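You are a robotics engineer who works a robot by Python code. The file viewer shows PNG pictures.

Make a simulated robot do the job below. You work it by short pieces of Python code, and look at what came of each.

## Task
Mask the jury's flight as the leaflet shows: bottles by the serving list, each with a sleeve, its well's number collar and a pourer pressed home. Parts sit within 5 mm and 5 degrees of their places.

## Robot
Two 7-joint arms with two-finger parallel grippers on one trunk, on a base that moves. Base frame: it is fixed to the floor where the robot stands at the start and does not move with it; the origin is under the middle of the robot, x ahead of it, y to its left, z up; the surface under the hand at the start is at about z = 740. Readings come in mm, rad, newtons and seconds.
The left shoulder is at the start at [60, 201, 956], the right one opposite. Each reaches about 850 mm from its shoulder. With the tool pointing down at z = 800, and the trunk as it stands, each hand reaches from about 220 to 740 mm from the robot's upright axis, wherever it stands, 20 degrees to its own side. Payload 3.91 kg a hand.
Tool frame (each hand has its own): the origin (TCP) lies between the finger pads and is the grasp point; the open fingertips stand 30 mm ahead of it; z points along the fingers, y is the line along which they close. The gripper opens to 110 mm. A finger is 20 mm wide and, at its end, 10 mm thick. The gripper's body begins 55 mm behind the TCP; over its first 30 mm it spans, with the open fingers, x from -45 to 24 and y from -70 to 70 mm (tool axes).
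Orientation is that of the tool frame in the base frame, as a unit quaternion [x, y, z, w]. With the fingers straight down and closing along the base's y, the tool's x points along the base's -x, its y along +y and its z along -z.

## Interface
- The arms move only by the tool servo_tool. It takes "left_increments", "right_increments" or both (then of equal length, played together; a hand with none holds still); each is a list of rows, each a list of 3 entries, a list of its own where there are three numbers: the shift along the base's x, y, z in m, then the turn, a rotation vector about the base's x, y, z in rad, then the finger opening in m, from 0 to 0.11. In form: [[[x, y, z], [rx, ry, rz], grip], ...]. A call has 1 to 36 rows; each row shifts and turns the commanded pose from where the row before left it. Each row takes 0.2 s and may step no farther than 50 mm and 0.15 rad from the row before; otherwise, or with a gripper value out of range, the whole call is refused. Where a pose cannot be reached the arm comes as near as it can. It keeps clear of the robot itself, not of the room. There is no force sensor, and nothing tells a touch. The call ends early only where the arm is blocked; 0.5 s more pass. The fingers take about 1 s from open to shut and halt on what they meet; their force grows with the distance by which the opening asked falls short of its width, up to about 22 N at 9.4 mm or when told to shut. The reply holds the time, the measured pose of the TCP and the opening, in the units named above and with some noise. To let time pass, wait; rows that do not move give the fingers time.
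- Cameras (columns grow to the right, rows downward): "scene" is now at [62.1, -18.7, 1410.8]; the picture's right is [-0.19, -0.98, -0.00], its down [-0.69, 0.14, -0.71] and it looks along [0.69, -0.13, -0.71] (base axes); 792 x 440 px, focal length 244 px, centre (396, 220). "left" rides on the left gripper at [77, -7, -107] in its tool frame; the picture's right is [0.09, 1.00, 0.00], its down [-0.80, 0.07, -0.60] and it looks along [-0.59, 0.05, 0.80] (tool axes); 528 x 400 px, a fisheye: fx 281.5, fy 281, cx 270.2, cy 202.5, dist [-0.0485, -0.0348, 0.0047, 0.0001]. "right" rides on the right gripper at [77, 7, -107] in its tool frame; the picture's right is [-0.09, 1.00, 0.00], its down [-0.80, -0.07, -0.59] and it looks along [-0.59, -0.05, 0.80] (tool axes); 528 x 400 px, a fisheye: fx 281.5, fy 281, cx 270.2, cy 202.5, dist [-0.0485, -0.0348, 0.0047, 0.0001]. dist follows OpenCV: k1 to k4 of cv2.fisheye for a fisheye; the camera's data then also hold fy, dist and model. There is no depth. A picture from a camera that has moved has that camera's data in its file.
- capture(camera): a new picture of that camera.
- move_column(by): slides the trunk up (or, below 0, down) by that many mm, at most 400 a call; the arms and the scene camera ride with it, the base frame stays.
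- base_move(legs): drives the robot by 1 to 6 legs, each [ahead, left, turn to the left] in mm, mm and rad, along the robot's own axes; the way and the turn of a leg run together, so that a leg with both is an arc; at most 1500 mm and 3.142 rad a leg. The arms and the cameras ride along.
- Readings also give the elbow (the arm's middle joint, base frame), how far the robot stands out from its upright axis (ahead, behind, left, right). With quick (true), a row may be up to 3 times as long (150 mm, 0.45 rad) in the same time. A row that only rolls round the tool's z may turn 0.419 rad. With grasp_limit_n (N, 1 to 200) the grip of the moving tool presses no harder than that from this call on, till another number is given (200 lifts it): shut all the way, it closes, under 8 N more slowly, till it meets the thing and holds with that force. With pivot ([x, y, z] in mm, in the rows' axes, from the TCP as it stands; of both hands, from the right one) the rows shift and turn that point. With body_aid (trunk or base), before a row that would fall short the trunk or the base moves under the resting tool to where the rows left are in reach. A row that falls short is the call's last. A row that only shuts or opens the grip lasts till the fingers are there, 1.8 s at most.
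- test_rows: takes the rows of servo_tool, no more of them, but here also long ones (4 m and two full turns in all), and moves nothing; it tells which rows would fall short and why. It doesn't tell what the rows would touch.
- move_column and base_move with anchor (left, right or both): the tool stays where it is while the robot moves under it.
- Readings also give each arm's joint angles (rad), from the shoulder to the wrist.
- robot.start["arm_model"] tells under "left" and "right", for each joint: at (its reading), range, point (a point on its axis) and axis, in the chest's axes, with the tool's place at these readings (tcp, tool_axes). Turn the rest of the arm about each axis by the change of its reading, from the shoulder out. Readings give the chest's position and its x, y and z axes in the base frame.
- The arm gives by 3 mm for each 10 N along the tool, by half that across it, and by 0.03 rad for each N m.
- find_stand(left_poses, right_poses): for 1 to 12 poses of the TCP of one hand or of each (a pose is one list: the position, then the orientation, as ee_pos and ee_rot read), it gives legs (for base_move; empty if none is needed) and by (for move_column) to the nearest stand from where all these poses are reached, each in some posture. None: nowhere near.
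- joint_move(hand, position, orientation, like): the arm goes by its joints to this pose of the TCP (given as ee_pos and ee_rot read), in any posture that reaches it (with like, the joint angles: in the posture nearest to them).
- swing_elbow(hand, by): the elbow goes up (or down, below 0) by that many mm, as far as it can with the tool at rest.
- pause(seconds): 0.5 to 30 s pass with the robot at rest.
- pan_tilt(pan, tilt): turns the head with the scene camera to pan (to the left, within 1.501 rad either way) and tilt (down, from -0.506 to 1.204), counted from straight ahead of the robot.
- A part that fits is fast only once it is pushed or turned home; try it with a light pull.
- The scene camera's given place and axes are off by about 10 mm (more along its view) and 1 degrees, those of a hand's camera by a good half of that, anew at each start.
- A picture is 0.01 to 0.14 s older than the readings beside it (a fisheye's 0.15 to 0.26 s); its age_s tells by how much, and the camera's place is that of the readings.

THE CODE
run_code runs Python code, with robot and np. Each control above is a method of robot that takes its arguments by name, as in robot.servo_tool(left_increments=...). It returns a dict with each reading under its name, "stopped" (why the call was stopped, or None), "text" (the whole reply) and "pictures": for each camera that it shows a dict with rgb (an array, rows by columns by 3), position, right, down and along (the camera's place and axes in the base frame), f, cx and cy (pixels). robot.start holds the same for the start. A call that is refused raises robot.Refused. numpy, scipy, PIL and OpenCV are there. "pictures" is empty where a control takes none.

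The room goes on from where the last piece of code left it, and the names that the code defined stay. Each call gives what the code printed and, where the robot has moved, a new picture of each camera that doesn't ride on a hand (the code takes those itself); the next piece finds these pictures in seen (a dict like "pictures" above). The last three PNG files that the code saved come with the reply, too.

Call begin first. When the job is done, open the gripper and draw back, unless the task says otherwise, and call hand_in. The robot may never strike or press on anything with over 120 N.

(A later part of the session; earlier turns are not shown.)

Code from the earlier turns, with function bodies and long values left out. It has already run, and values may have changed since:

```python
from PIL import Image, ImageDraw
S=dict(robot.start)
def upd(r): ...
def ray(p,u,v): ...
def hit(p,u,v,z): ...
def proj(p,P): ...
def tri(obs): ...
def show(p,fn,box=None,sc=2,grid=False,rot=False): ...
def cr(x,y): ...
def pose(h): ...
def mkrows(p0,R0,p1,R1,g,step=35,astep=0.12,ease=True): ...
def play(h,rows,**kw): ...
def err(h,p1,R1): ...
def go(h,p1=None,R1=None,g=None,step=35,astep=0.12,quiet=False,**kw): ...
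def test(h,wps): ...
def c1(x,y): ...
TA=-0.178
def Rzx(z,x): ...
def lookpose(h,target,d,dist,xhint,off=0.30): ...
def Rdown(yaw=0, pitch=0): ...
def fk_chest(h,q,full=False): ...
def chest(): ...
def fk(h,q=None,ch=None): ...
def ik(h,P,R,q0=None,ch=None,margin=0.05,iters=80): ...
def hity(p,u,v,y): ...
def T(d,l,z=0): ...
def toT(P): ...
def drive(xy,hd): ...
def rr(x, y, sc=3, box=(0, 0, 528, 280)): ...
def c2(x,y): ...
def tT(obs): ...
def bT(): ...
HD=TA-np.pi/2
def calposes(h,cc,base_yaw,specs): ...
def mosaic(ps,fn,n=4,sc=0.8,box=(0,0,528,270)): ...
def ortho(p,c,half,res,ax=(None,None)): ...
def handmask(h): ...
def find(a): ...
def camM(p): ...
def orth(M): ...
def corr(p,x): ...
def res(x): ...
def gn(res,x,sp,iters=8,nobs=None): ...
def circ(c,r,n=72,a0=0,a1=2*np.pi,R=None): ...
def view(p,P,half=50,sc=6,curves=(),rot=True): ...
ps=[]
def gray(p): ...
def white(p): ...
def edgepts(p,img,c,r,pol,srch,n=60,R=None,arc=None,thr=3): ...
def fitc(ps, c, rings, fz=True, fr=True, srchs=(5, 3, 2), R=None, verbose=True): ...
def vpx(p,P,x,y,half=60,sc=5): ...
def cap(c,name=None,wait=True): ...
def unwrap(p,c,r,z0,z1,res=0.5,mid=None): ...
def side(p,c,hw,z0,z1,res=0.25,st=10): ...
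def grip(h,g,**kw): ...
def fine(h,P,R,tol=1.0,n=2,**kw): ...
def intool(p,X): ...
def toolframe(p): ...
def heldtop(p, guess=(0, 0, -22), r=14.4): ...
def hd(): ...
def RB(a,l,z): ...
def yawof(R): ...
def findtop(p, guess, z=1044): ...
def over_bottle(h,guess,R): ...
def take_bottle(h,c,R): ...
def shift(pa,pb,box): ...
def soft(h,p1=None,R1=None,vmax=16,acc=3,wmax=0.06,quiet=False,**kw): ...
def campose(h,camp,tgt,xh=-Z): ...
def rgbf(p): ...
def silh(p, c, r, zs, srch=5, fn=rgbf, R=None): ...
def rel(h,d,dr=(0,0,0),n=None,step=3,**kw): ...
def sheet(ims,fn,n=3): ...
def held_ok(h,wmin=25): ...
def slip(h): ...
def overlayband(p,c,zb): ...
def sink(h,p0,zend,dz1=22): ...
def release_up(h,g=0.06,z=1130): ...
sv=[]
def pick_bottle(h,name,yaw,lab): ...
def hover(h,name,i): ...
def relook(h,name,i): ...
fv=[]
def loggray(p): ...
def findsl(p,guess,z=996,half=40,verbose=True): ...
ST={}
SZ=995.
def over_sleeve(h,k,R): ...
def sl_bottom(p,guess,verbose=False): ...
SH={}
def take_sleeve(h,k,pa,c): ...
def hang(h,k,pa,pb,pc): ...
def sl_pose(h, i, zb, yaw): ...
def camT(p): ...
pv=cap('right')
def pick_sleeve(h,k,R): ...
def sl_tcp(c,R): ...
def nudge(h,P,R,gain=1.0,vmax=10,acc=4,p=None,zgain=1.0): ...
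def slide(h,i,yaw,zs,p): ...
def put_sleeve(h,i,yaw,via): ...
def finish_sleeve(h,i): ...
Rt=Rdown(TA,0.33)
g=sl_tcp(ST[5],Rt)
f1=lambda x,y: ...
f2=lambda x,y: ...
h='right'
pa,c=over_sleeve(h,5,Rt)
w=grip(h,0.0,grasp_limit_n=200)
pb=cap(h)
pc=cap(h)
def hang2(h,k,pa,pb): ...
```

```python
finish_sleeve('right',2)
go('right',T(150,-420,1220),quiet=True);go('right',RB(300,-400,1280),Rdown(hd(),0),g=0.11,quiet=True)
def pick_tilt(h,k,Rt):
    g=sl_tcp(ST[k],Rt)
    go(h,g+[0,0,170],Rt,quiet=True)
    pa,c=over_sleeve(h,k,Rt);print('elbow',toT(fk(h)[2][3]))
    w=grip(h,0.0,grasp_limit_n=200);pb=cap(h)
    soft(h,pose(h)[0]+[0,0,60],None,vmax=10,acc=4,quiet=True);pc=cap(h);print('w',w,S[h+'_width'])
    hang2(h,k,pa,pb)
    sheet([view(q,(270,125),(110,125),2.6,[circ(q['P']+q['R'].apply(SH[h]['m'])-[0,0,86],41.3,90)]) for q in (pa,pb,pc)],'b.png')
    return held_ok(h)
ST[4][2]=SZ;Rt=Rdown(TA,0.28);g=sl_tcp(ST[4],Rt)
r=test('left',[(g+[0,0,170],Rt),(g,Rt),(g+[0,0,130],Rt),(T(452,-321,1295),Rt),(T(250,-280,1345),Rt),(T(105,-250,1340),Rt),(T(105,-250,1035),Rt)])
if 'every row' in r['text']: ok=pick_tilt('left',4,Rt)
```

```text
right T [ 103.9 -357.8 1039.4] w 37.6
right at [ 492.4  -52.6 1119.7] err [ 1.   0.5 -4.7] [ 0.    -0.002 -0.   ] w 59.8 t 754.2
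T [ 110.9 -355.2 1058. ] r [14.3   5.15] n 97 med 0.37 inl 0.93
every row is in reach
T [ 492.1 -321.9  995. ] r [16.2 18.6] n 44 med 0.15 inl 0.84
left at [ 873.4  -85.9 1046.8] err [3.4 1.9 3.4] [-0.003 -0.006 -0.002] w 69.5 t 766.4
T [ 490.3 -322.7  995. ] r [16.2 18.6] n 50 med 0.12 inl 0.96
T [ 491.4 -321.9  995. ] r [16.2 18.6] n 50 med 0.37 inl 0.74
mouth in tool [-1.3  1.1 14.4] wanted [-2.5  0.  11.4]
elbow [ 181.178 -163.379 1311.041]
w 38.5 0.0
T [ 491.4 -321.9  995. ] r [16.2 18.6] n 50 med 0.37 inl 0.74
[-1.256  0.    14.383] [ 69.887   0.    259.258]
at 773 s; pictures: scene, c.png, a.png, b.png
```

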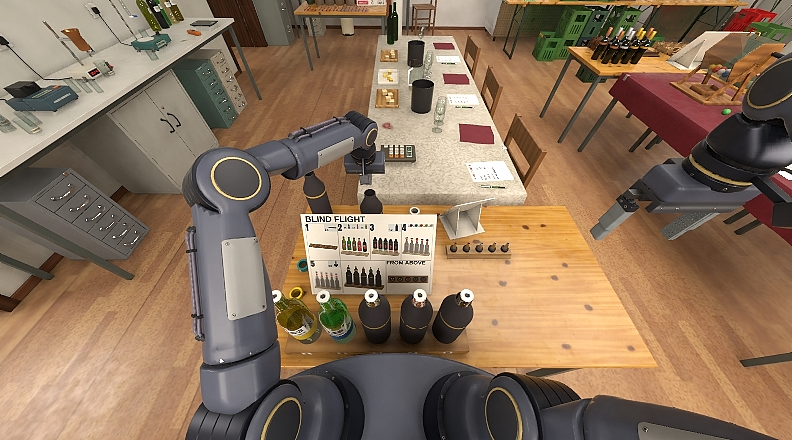

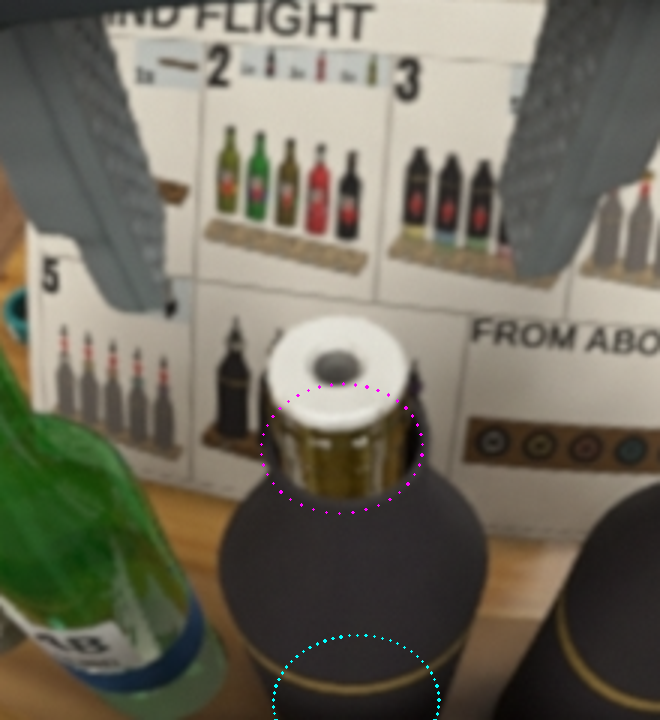

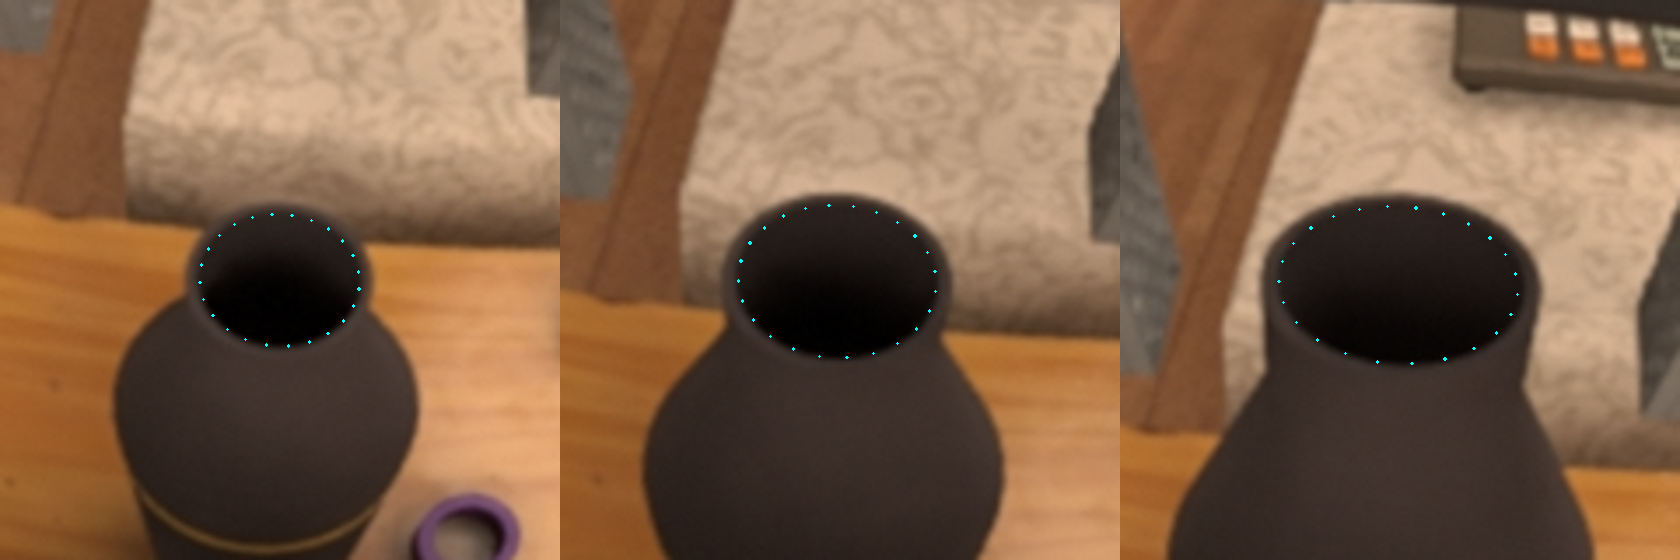

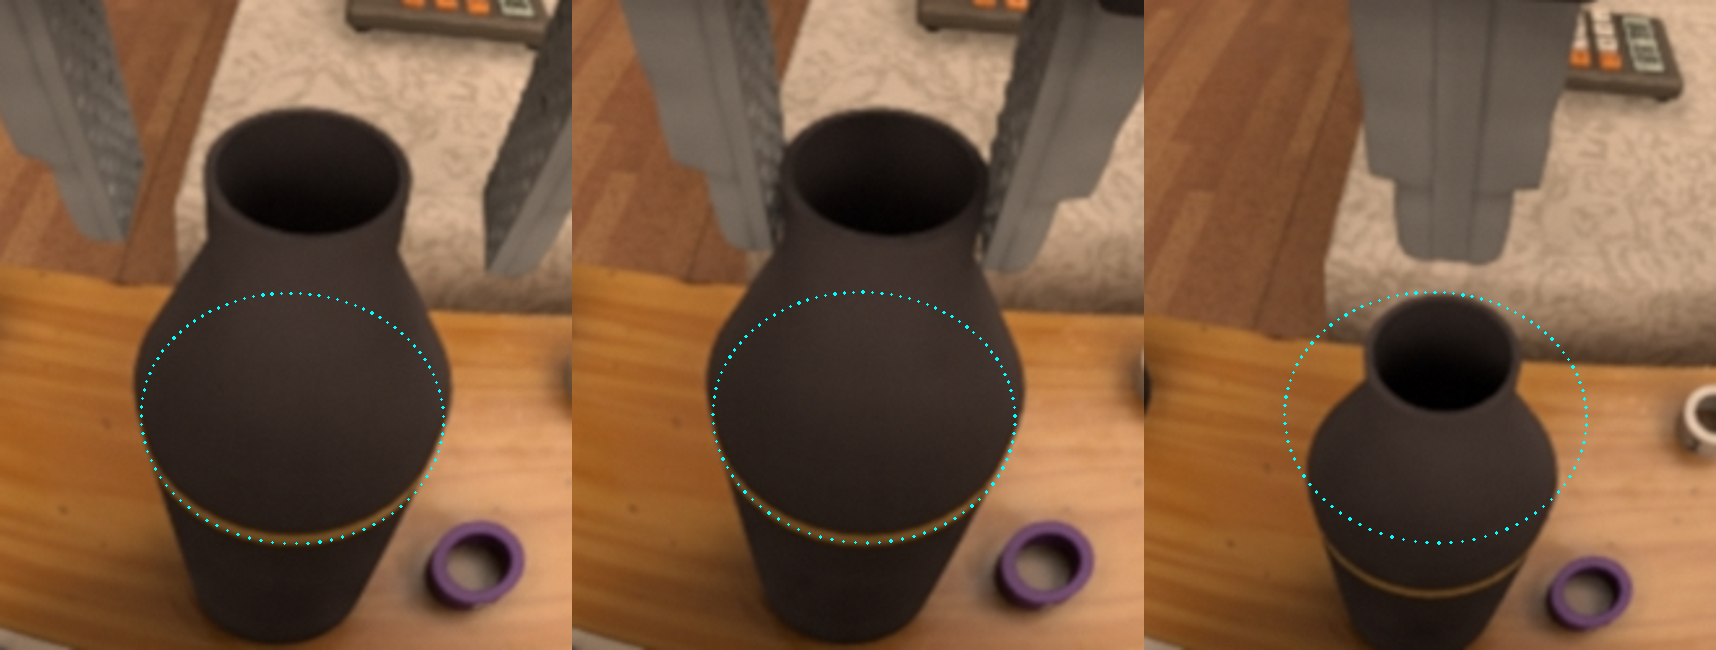

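```python
grip('left',0.07)
ok=pick_tilt('left',4,Rt);print(ok)
```

```text
T [ 491.5 -322.6  995. ] r [16.2 18.6] n 44 med 0.2 inl 0.84
T [ 490.6 -322.3  995. ] r [16.2 18.6] n 50 med 0.17 inl 0.94
T [ 490.3 -323.   995. ] r [16.2 18.6] n 50 med 0.25 inl 0.88
mouth in tool [-2.6 -0.3 10.1] wanted [-2.5  0.  11.4]
elbow [ 182.114 -161.358 1309.555]
w 38.5 38.5
T [ 490.3 -323.   995. ] r [16.2 18.6] n 50 med 0.25 inl 0.88
[-2.597  0.    10.128] [ 67.763   0.    255.223]
True
at 785 s; pictures: scene, a.png, b.png
```

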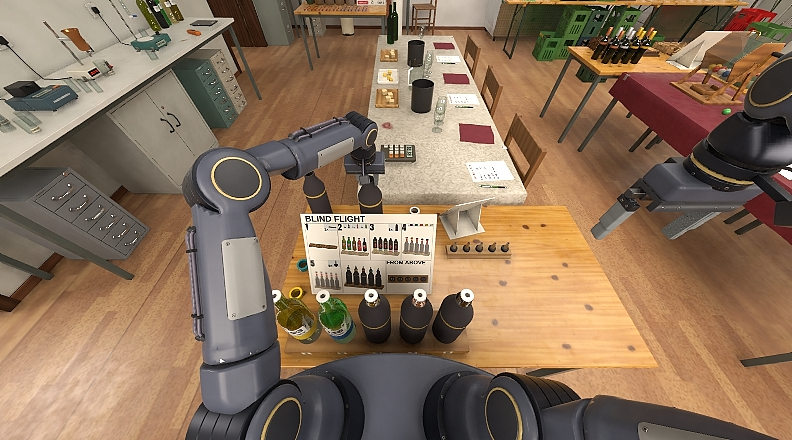

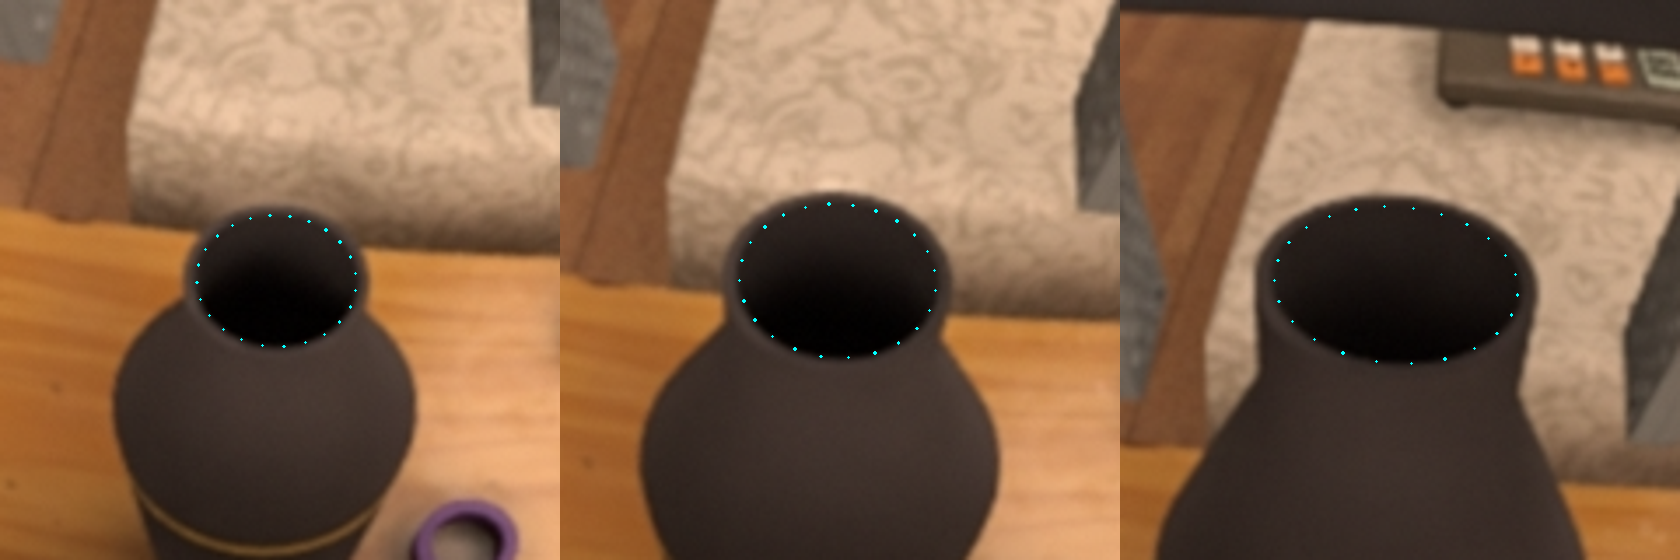

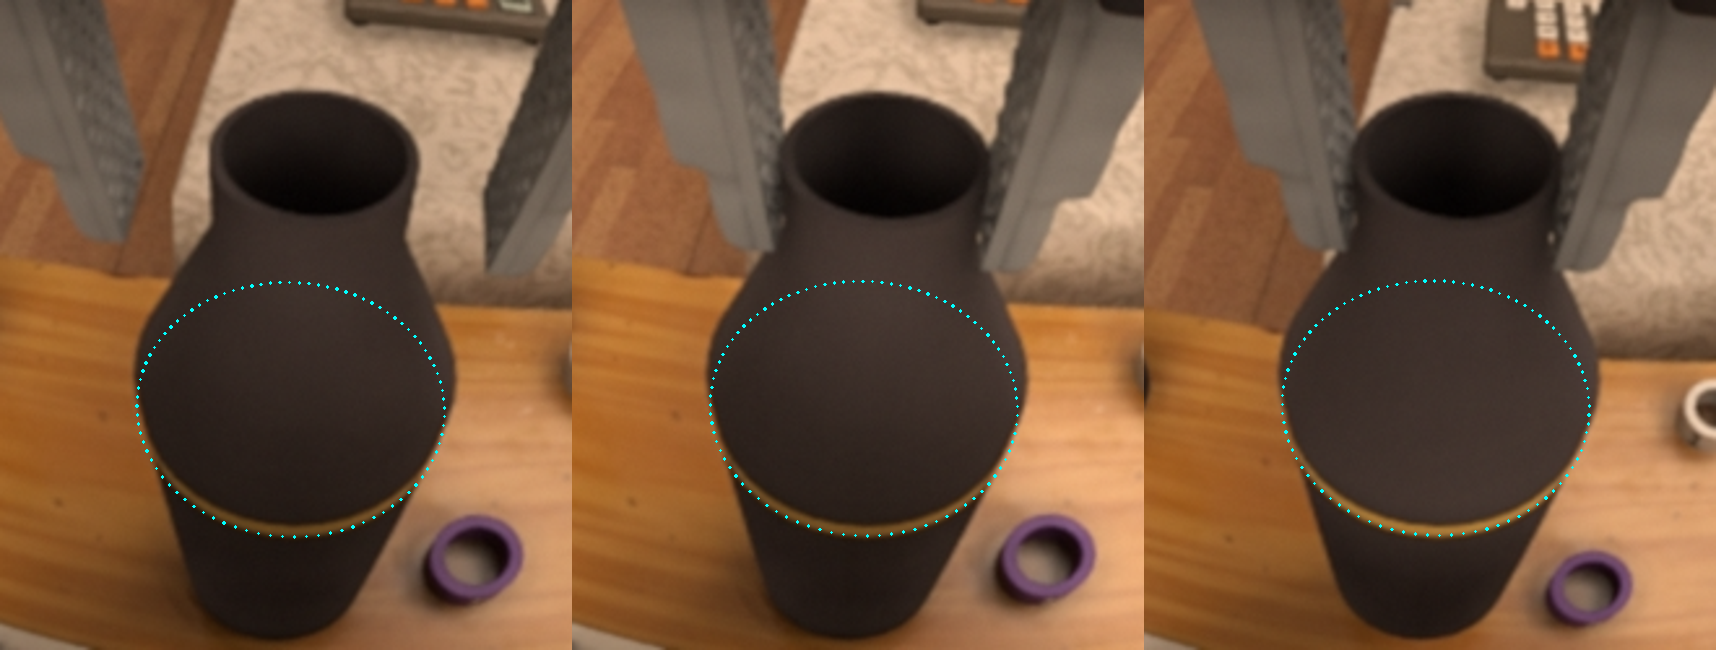

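```python
h='left'
for P in (T(482,-323,1150),T(452,-321,1295),T(300,-290,1345)): soft(h,P,Rt,vmax=28,acc=7,quiet=True);assert held_ok(h)
drive(T(-260,-400),TA)
ok=put_sleeve('left',1,TA,[])
```

```text
base [130.6, -24.9, -0.178] T [-258.383 -395.905] t 792.3
every row is in reach
rim off [-1.1 -1. ] z 1019.2 mouth off [-1.  -0.2] w 38.5 shift [0.23 0.02]
rim off [-0.2 -1.5] z 975.2 mouth off [-0.4 -0.7] w 38.5 shift [0.46 0.03]
rim off [0.1 0. ] z 929.0 mouth off [ 1.  -0.2] w 38.5 shift [ 0.8  -0.02]
rim off [-0.   0.1] z 860.0 mouth off [-1.  -0.6] w 38.5 shift [ 0.55 -0.48]
rim off [-0.1  1.4] z 801.1 mouth off [-0.6  0.7] w 38.5 shift [ 0.4  -0.52]
rim off [-0.4  1.8] z 784.6 mouth off [-0.5  0.5] w 38.5 shift [ 0.34 -0.54]
rim off [ 0.2 -0.6] z 775.1 mouth off [0.5 0.2] w 38.5 shift [ 0.32 -0.56]
at 811 s; pictures: scene, a.png
```

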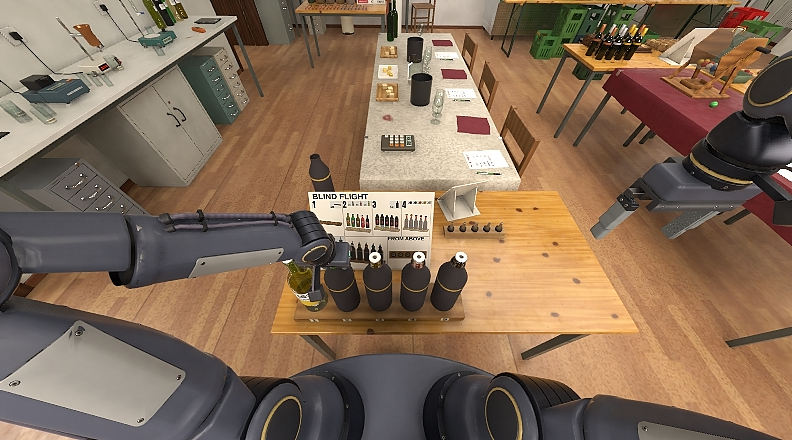

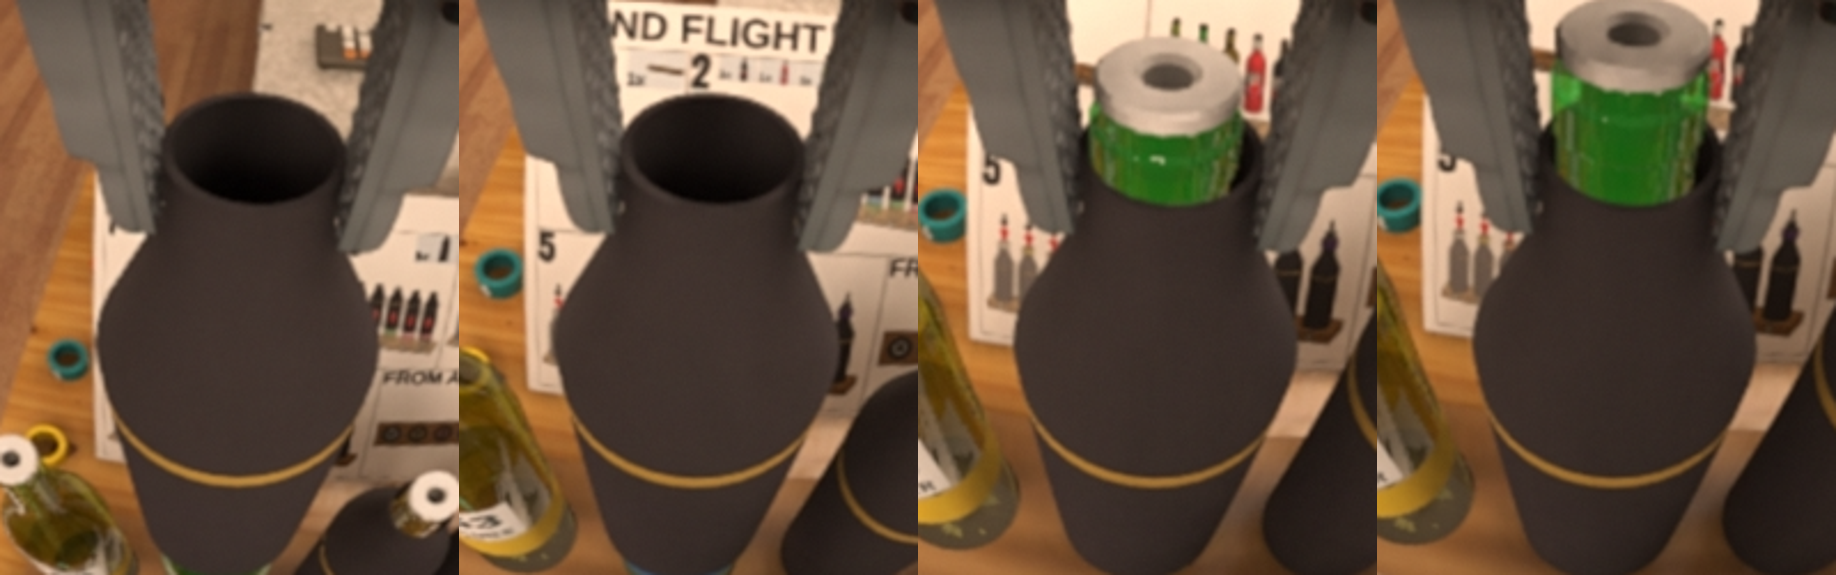

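```python
finish_sleeve('left',1)
go('left',T(110,-230,1230),quiet=True);go('left',RB(300,350,1280),Rdown(hd(),0),g=0.11,quiet=True)
go('right',RB(300,-350,1280),Rdown(hd(),0),quiet=True)
drive(T(-430,-400),TA);drive(T(-430,480),TA);drive(T(-430,480),HD);drive(T(350,480),HD);drive(T(350,280),HD)
ST[3]=T(595,-90,SZ);Rs=Rdown(HD+0.5,0);g=sl_tcp(ST[3],Rs)
r=test('right',[(g+[0,0,200],Rs),(g,Rs),(g+[0,0,100],Rs),(T(470,-50,1300),Rs),(T(250,-80,1345),Rs),(T(110,-144,1340),Rs),(T(110,-144,1035),Rs)])
```

```text
left T [ 105.3 -250.3 1039.4] w 38.5
T [ 108.4 -248.8 1058. ] r [14.3   5.15] n 97 med 0.47 inl 0.7
left at [ 523.3   69.3 1231.6] err [-0.8  3.9 -1.6] [ 0.002 -0.     0.002] w 60.5 t 816.3
base [-38.0, -1.8, -0.184] T [-428.409 -403.023] t 821.2
base [113.4, 876.1, -0.185] T [-434.844  487.813] t 825.8
base [123.5, 871.2, -1.766] T [-424.036  484.779] t 830.5
base [877.7, 737.0, -1.735] T [342.01  486.239] t 835.1
base [849.0, 532.8, -1.744] T [349.919 280.184] t 837.4
every row is in reach
at 837 s; pictures: scene, c.png
```

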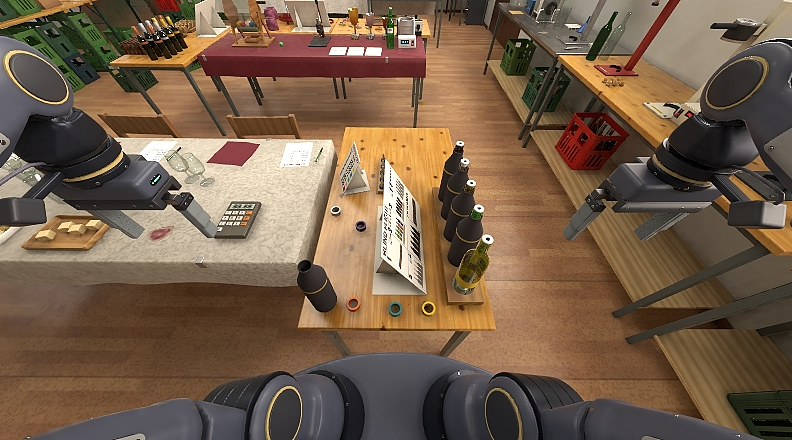

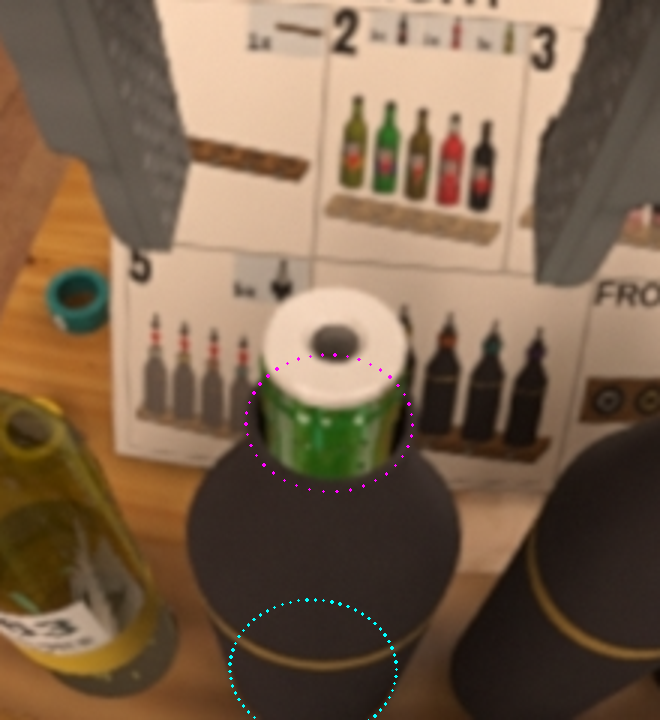

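```python
go('left',RB(250,520,1280),Rdown(hd()+0.4,0),quiet=True)
go('right',g+[0,0,200],Rs,quiet=True)
ok=pick_sleeve('right',3,Rs);print(ok)
```

```text
right at [1027.6  122.6 1209.3] err [-2.9  2.5 -3.3] [-0.003 -0.     0.004] w 109.9 t 844.0
T [591.6 -95.2 995. ] r [16.2 18.6] n 37 med 0.09 inl 0.84
T [591.  -94.3 995. ] r [16.2 18.6] n 35 med 0.1 inl 0.94
T [590.4 -94.1 995. ] r [16.2 18.6] n 39 med 0.25 inl 0.69
mouth in tool [ 0.  -1.2 12.5] wanted [ 0.  0. 11.]
w 38.2 38.2
bias [-0.2 -0.6 -0. ] mouth [ 0.2  0.  11.8] bottom [  0.3  -0.7 266.8] len 255.0
True
at 854 s; pictures: scene, a.png, b.png
```

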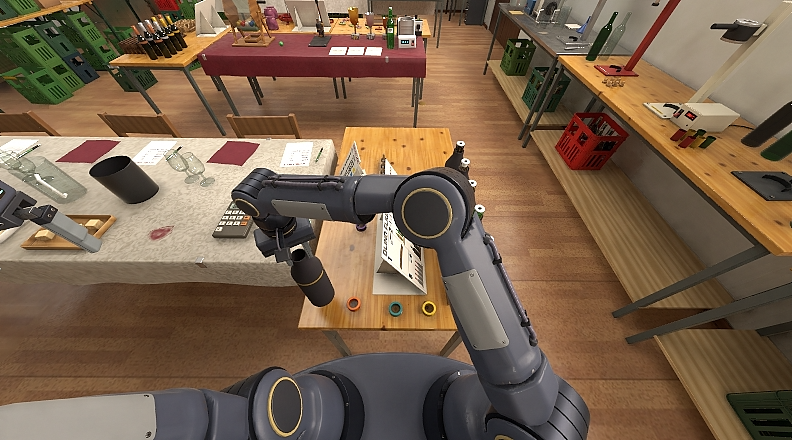

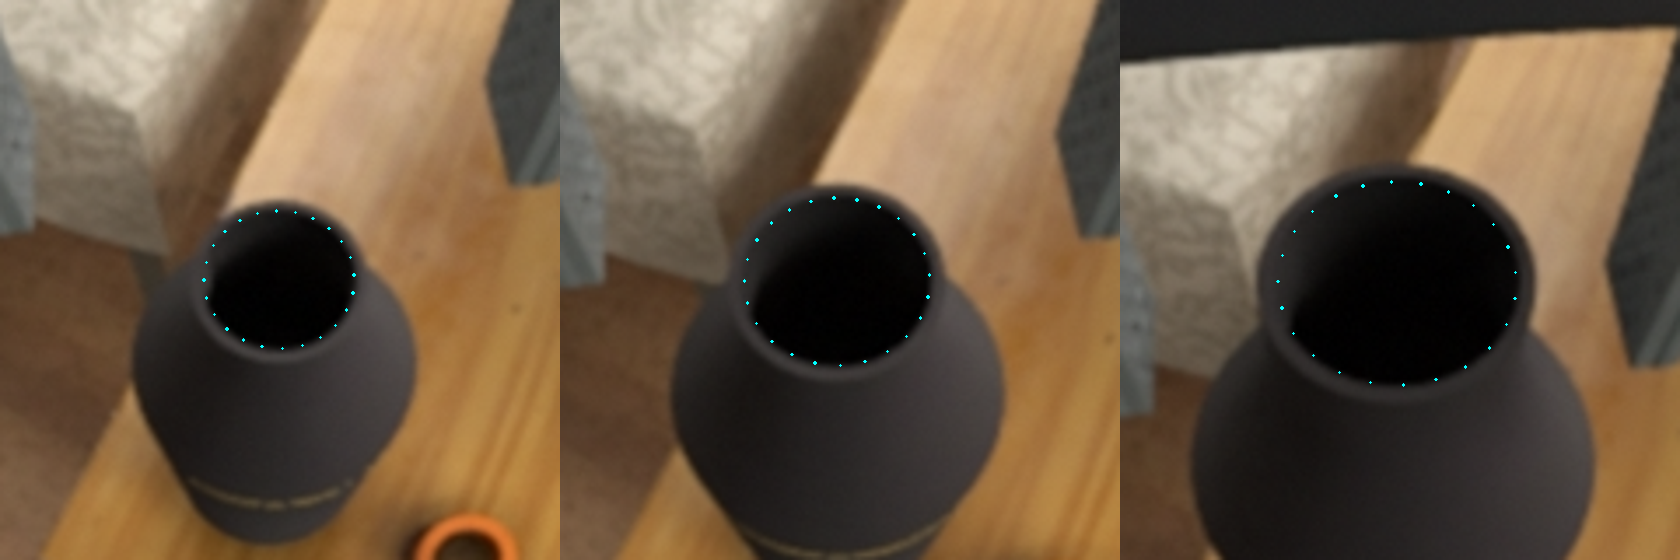

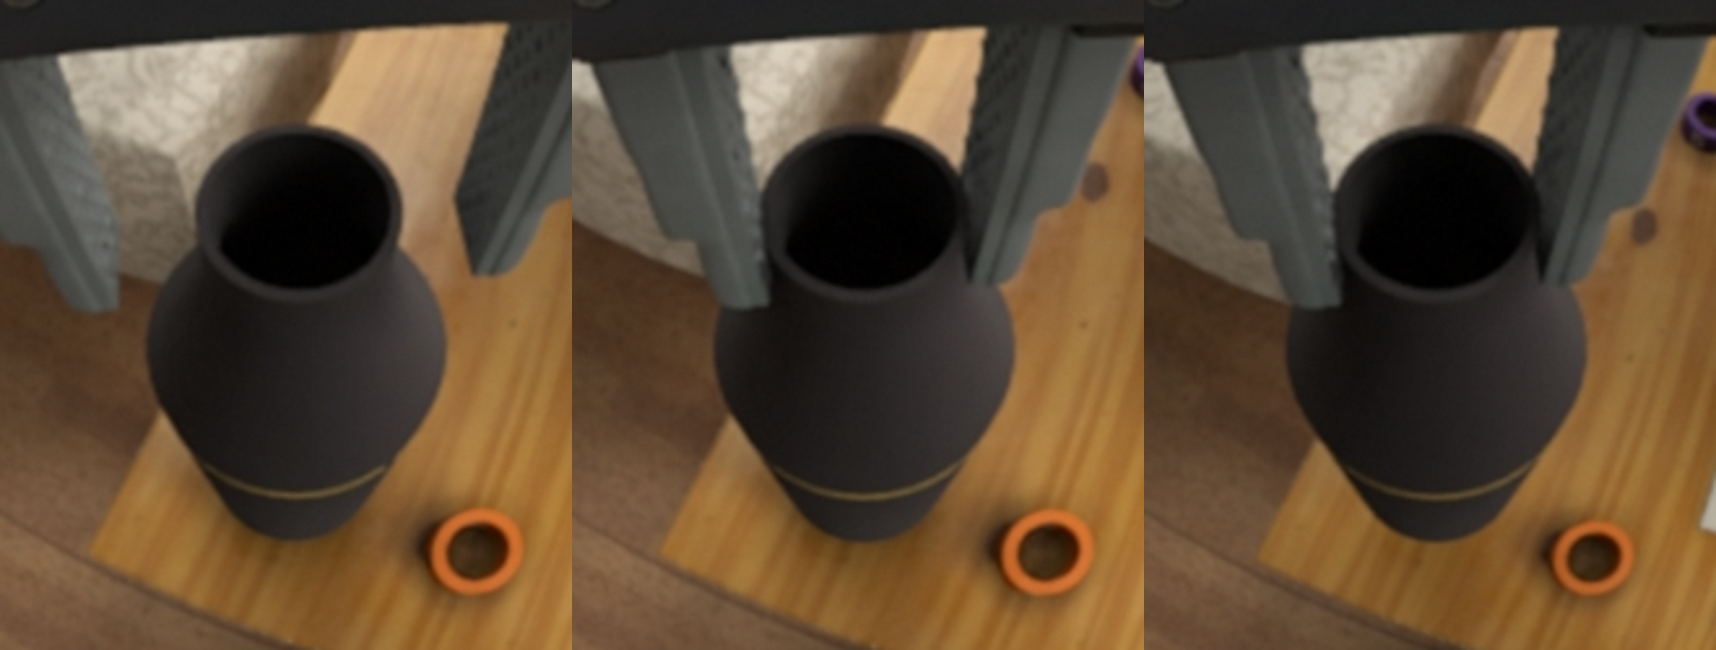

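```python
ok=put_sleeve('right',0,HD+0.2,[(T(570,-80,1150),Rs),(T(470,-50,1300),Rs),(T(250,-80,1345),None)])
if ok: finish_sleeve('right',0)
```

```text
every row is in reach
right T [ 469.2  -51.9 1296.2] err [1.1 1.8 3.8] [-0.007 -0.003 -0.002] w 38.2 t 858.9
rim off [-0.8 -1.9] z 1021.5 mouth off [-0.2 -1.8] w 38.2 shift [0.02 0.25]
rim off [-0.5  1.2] z 975.1 mouth off [0.4 0.9] w 38.2 shift [0.   0.07]
rim off [ 1.1 -0.9] z 928.9 mouth off [0.5 0.3] w 38.2 shift [-0.09 -0.21]
rim off [ 0.3 -1.3] z 860.0 mouth off [-0.8 -0.7] w 38.2 shift [-0.28 -0.45]
rim off [-0.7  0.3] z 799.9 mouth off [0.5 0.8] w 38.2 shift [-0.12 -0.6 ]
rim off [0.6 0.4] z 785.1 mouth off [-0.3  0.7] w 38.2 shift [-0.08 -0.74]
rim off [1.6 0.7] z 775.6 mouth off [0.6 0.4] w 38.2 shift [-0.08 -0.84]
right T [ 111.3 -144.4 1040.3] w 38.2
T [ 110.  -141.3 1058. ] r [14.3   5.15] n 97 med 0.44 inl 0.69
at 885 s; pictures: scene, a.png, c.png
```

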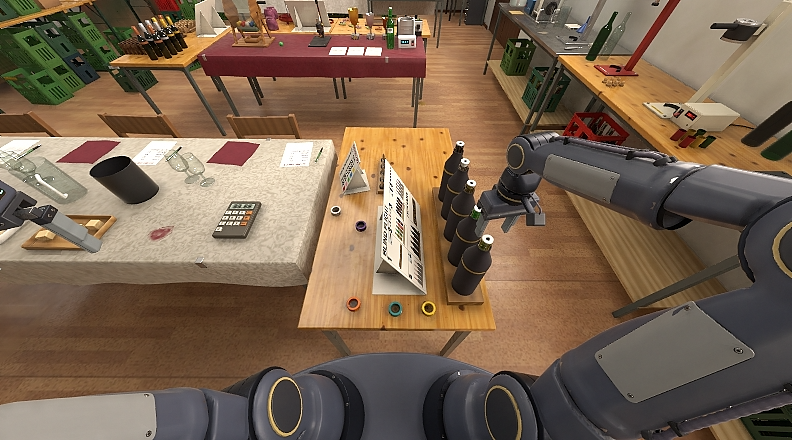

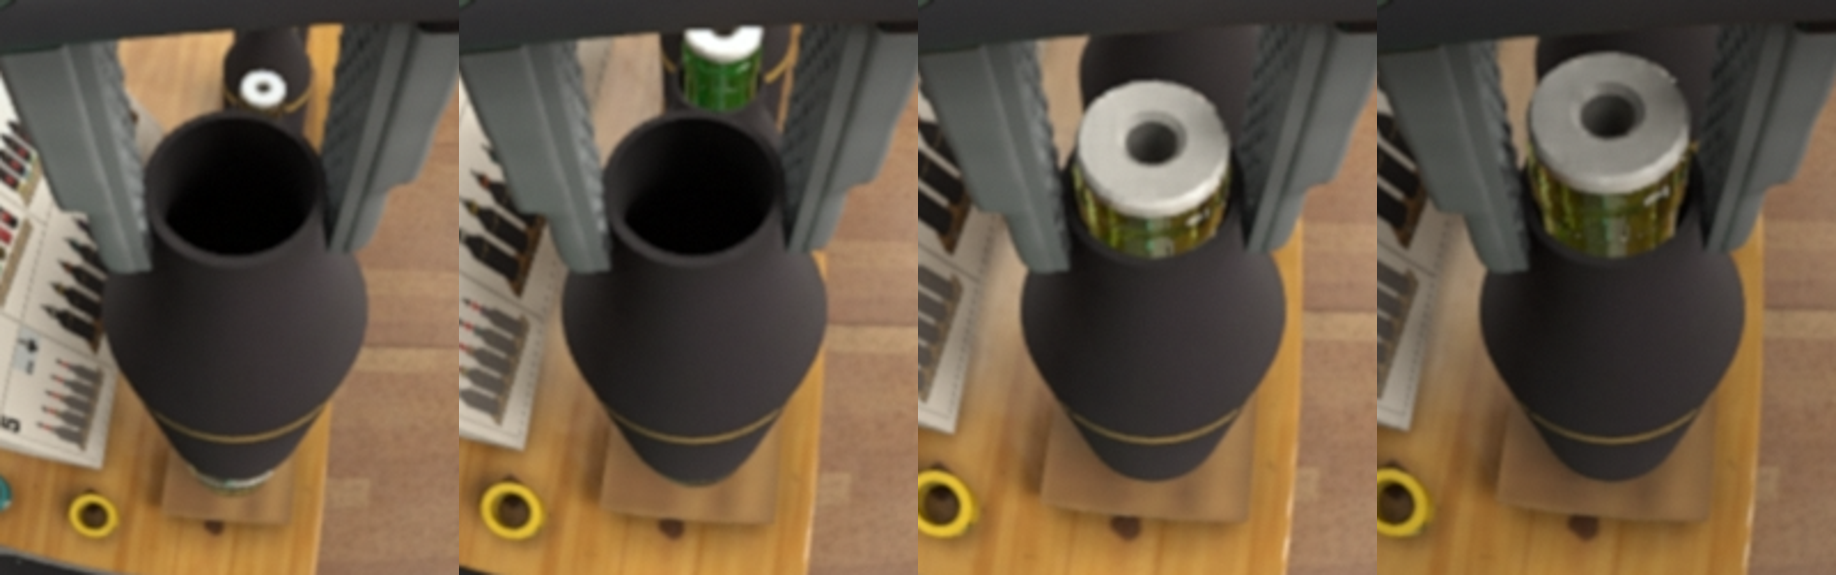

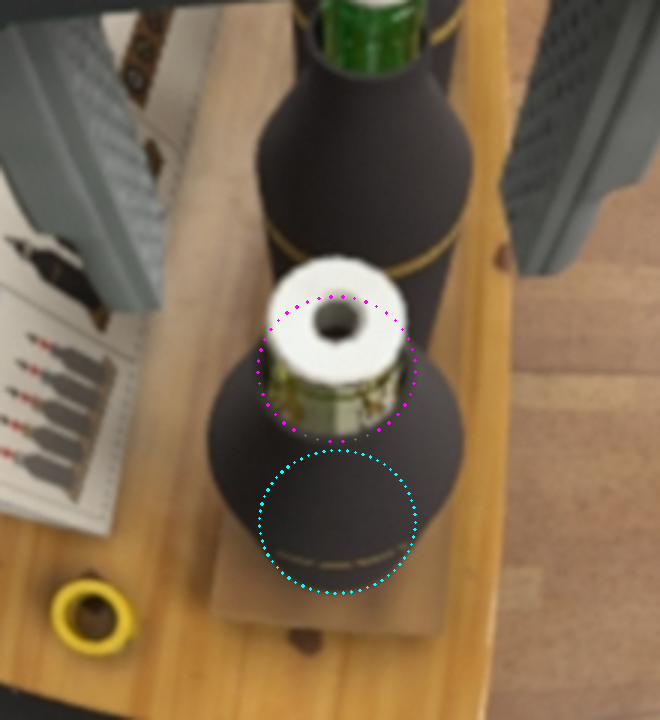

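```python
go('right',T(150,-50,1180),quiet=True)
drive(T(380,380),HD)
cv_=[]
for P,yaw,pit in [((225,-20,880),0,0.1),((335,-20,880),0,0.1),((490,-40,880),0.4,0.1),((280,10,830),0,0.6),((430,0,830),0.2,0.6)]:
    R=Rdown(HD+yaw,pit);r=test('right',[(T(*P),R)])
    if 'every row' not in r['text']: continue
    if not cv_: go('right',T(P[0],P[1]+10,1100),R,g=0.11,quiet=True)
    go('right',T(*P),R,g=0.11,quiet=True);cv_.append(cap('right'))
sheet([Image.fromarray(p['rgb']).crop((50,0,478,240)).rotate(180).resize((856,480),Image.BICUBIC) for p in cv_],'a.png',2)
```

```text
base [899.8, 626.0, -1.741] T [383.414 380.906] t 887.2
every row is in reach
every row is in reach
every row is in reach
right at [932.5 193.3 875.7] err [-2.3 -0.4  4.3] [ 0.001 -0.004  0.007] w 110.0 t 895.2
every row is in reach
right at [730.5 279.3 833.6] err [ 1.8 -0.  -3.6] [-0.001 -0.005 -0.002] w 110.0 t 898.7
every row is in reach
at 901 s; pictures: scene, a.png
```

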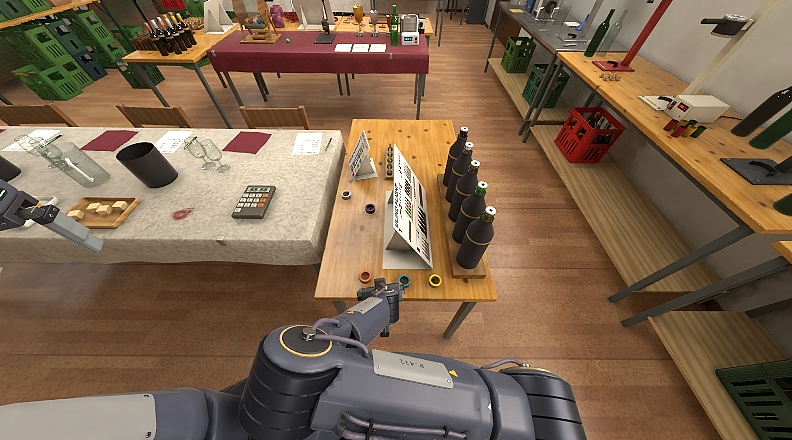

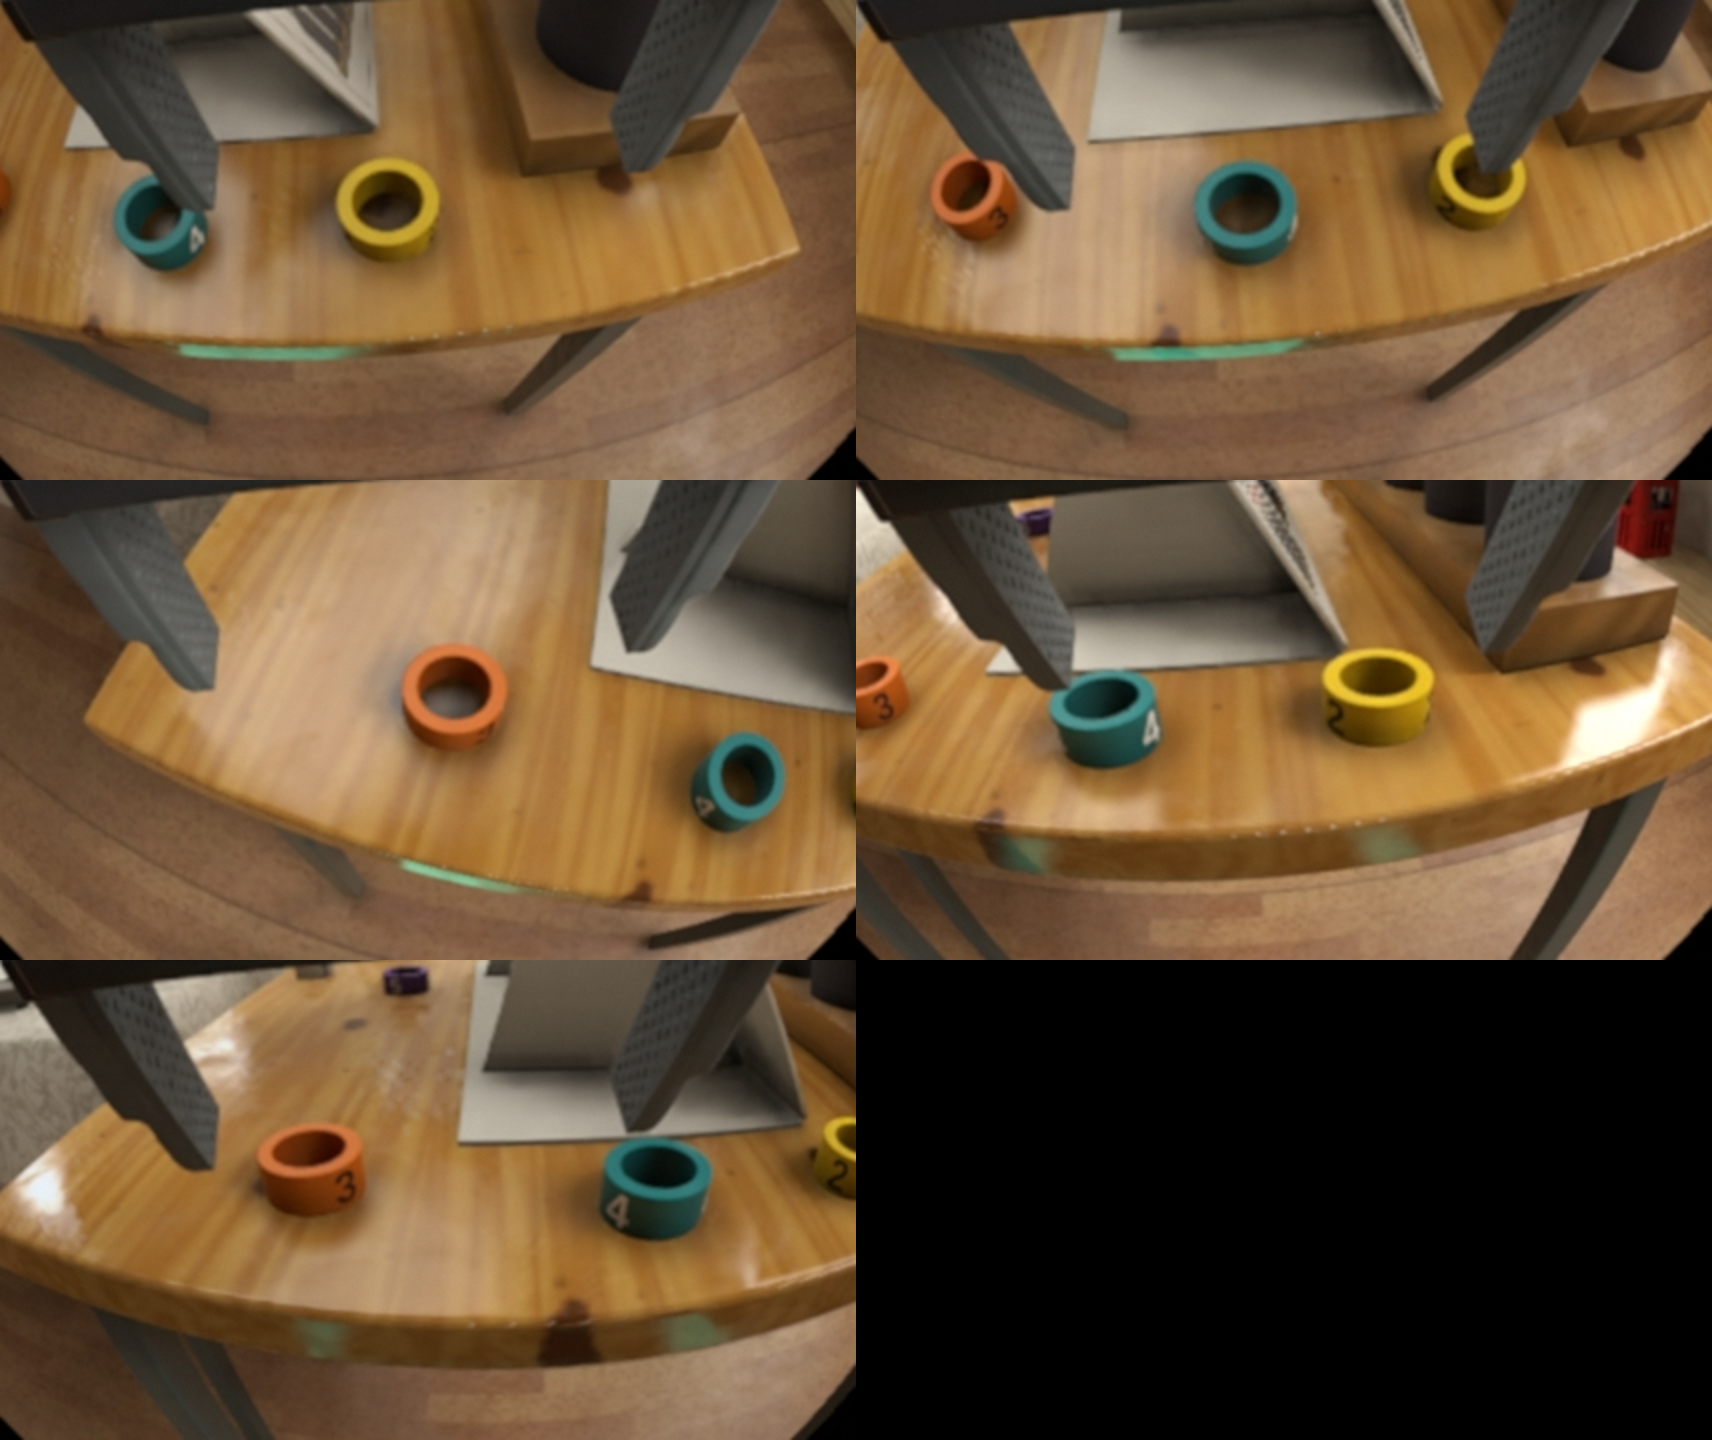

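```python
f3=lambda x,y:(478-(x%856)/2-.5,240-(y%480)/2-.5)
CL={}
CL[2]=tri([(cv_[0],*f3(388,199)),(cv_[3],*f3(1377,674))])[0]
CL[4]=tri([(cv_[1],*f3(1246,204)),(cv_[4],*f3(657,1168))])[0]
CL[3]=tri([(cv_[2],*f3(454,687)),(cv_[4],*f3(310,1149))])[0]
CR=[dict(r=16.5,pol=1,fn=loggray,thr=10),dict(r=23,pol=0,fn=rgbf,thr=12,arc=(-1,0.1),ms=3)]
for k,vs in {2:(0,3),4:(1,3,4),3:(2,4)}.items():
    print(toT(CL[k]));CL[k],r_=fitc([cv_[i] for i in vs],CL[k],CR,srchs=(3,2))
sheet([view(cv_[i],CL[k],40,7,[circ(CL[k],16.5,36),circ(CL[k],23,36),circ(np.r_[CL[k][:2],741],23,36)]) for k,i in ((2,0),(2,3),(4,1),(4,4),(3,2),(3,4))],'a.png')
sheet([unwrap(cv_[i],CL[k],23,735,770,res=.25) for k,i in ((2,3),(4,3),(4,4),(3,4))],'b.png',2)
```

```text
[234.739 -66.602 759.182]
T [234.5 -65.6 759.2] r [15.34 22.55] n 187 med 0.27 inl 0.8
[347.505 -64.674 757.544]
T [347.8 -63.4 759.9] r [15.27 22.44] n 271 med 0.29 inl 0.87
[489.71  -80.318 758.553]
T [489.7 -79.8 759.3] r [15.41 22.61] n 179 med 0.2 inl 0.97
at 901 s; pictures: a.png, b.png
```

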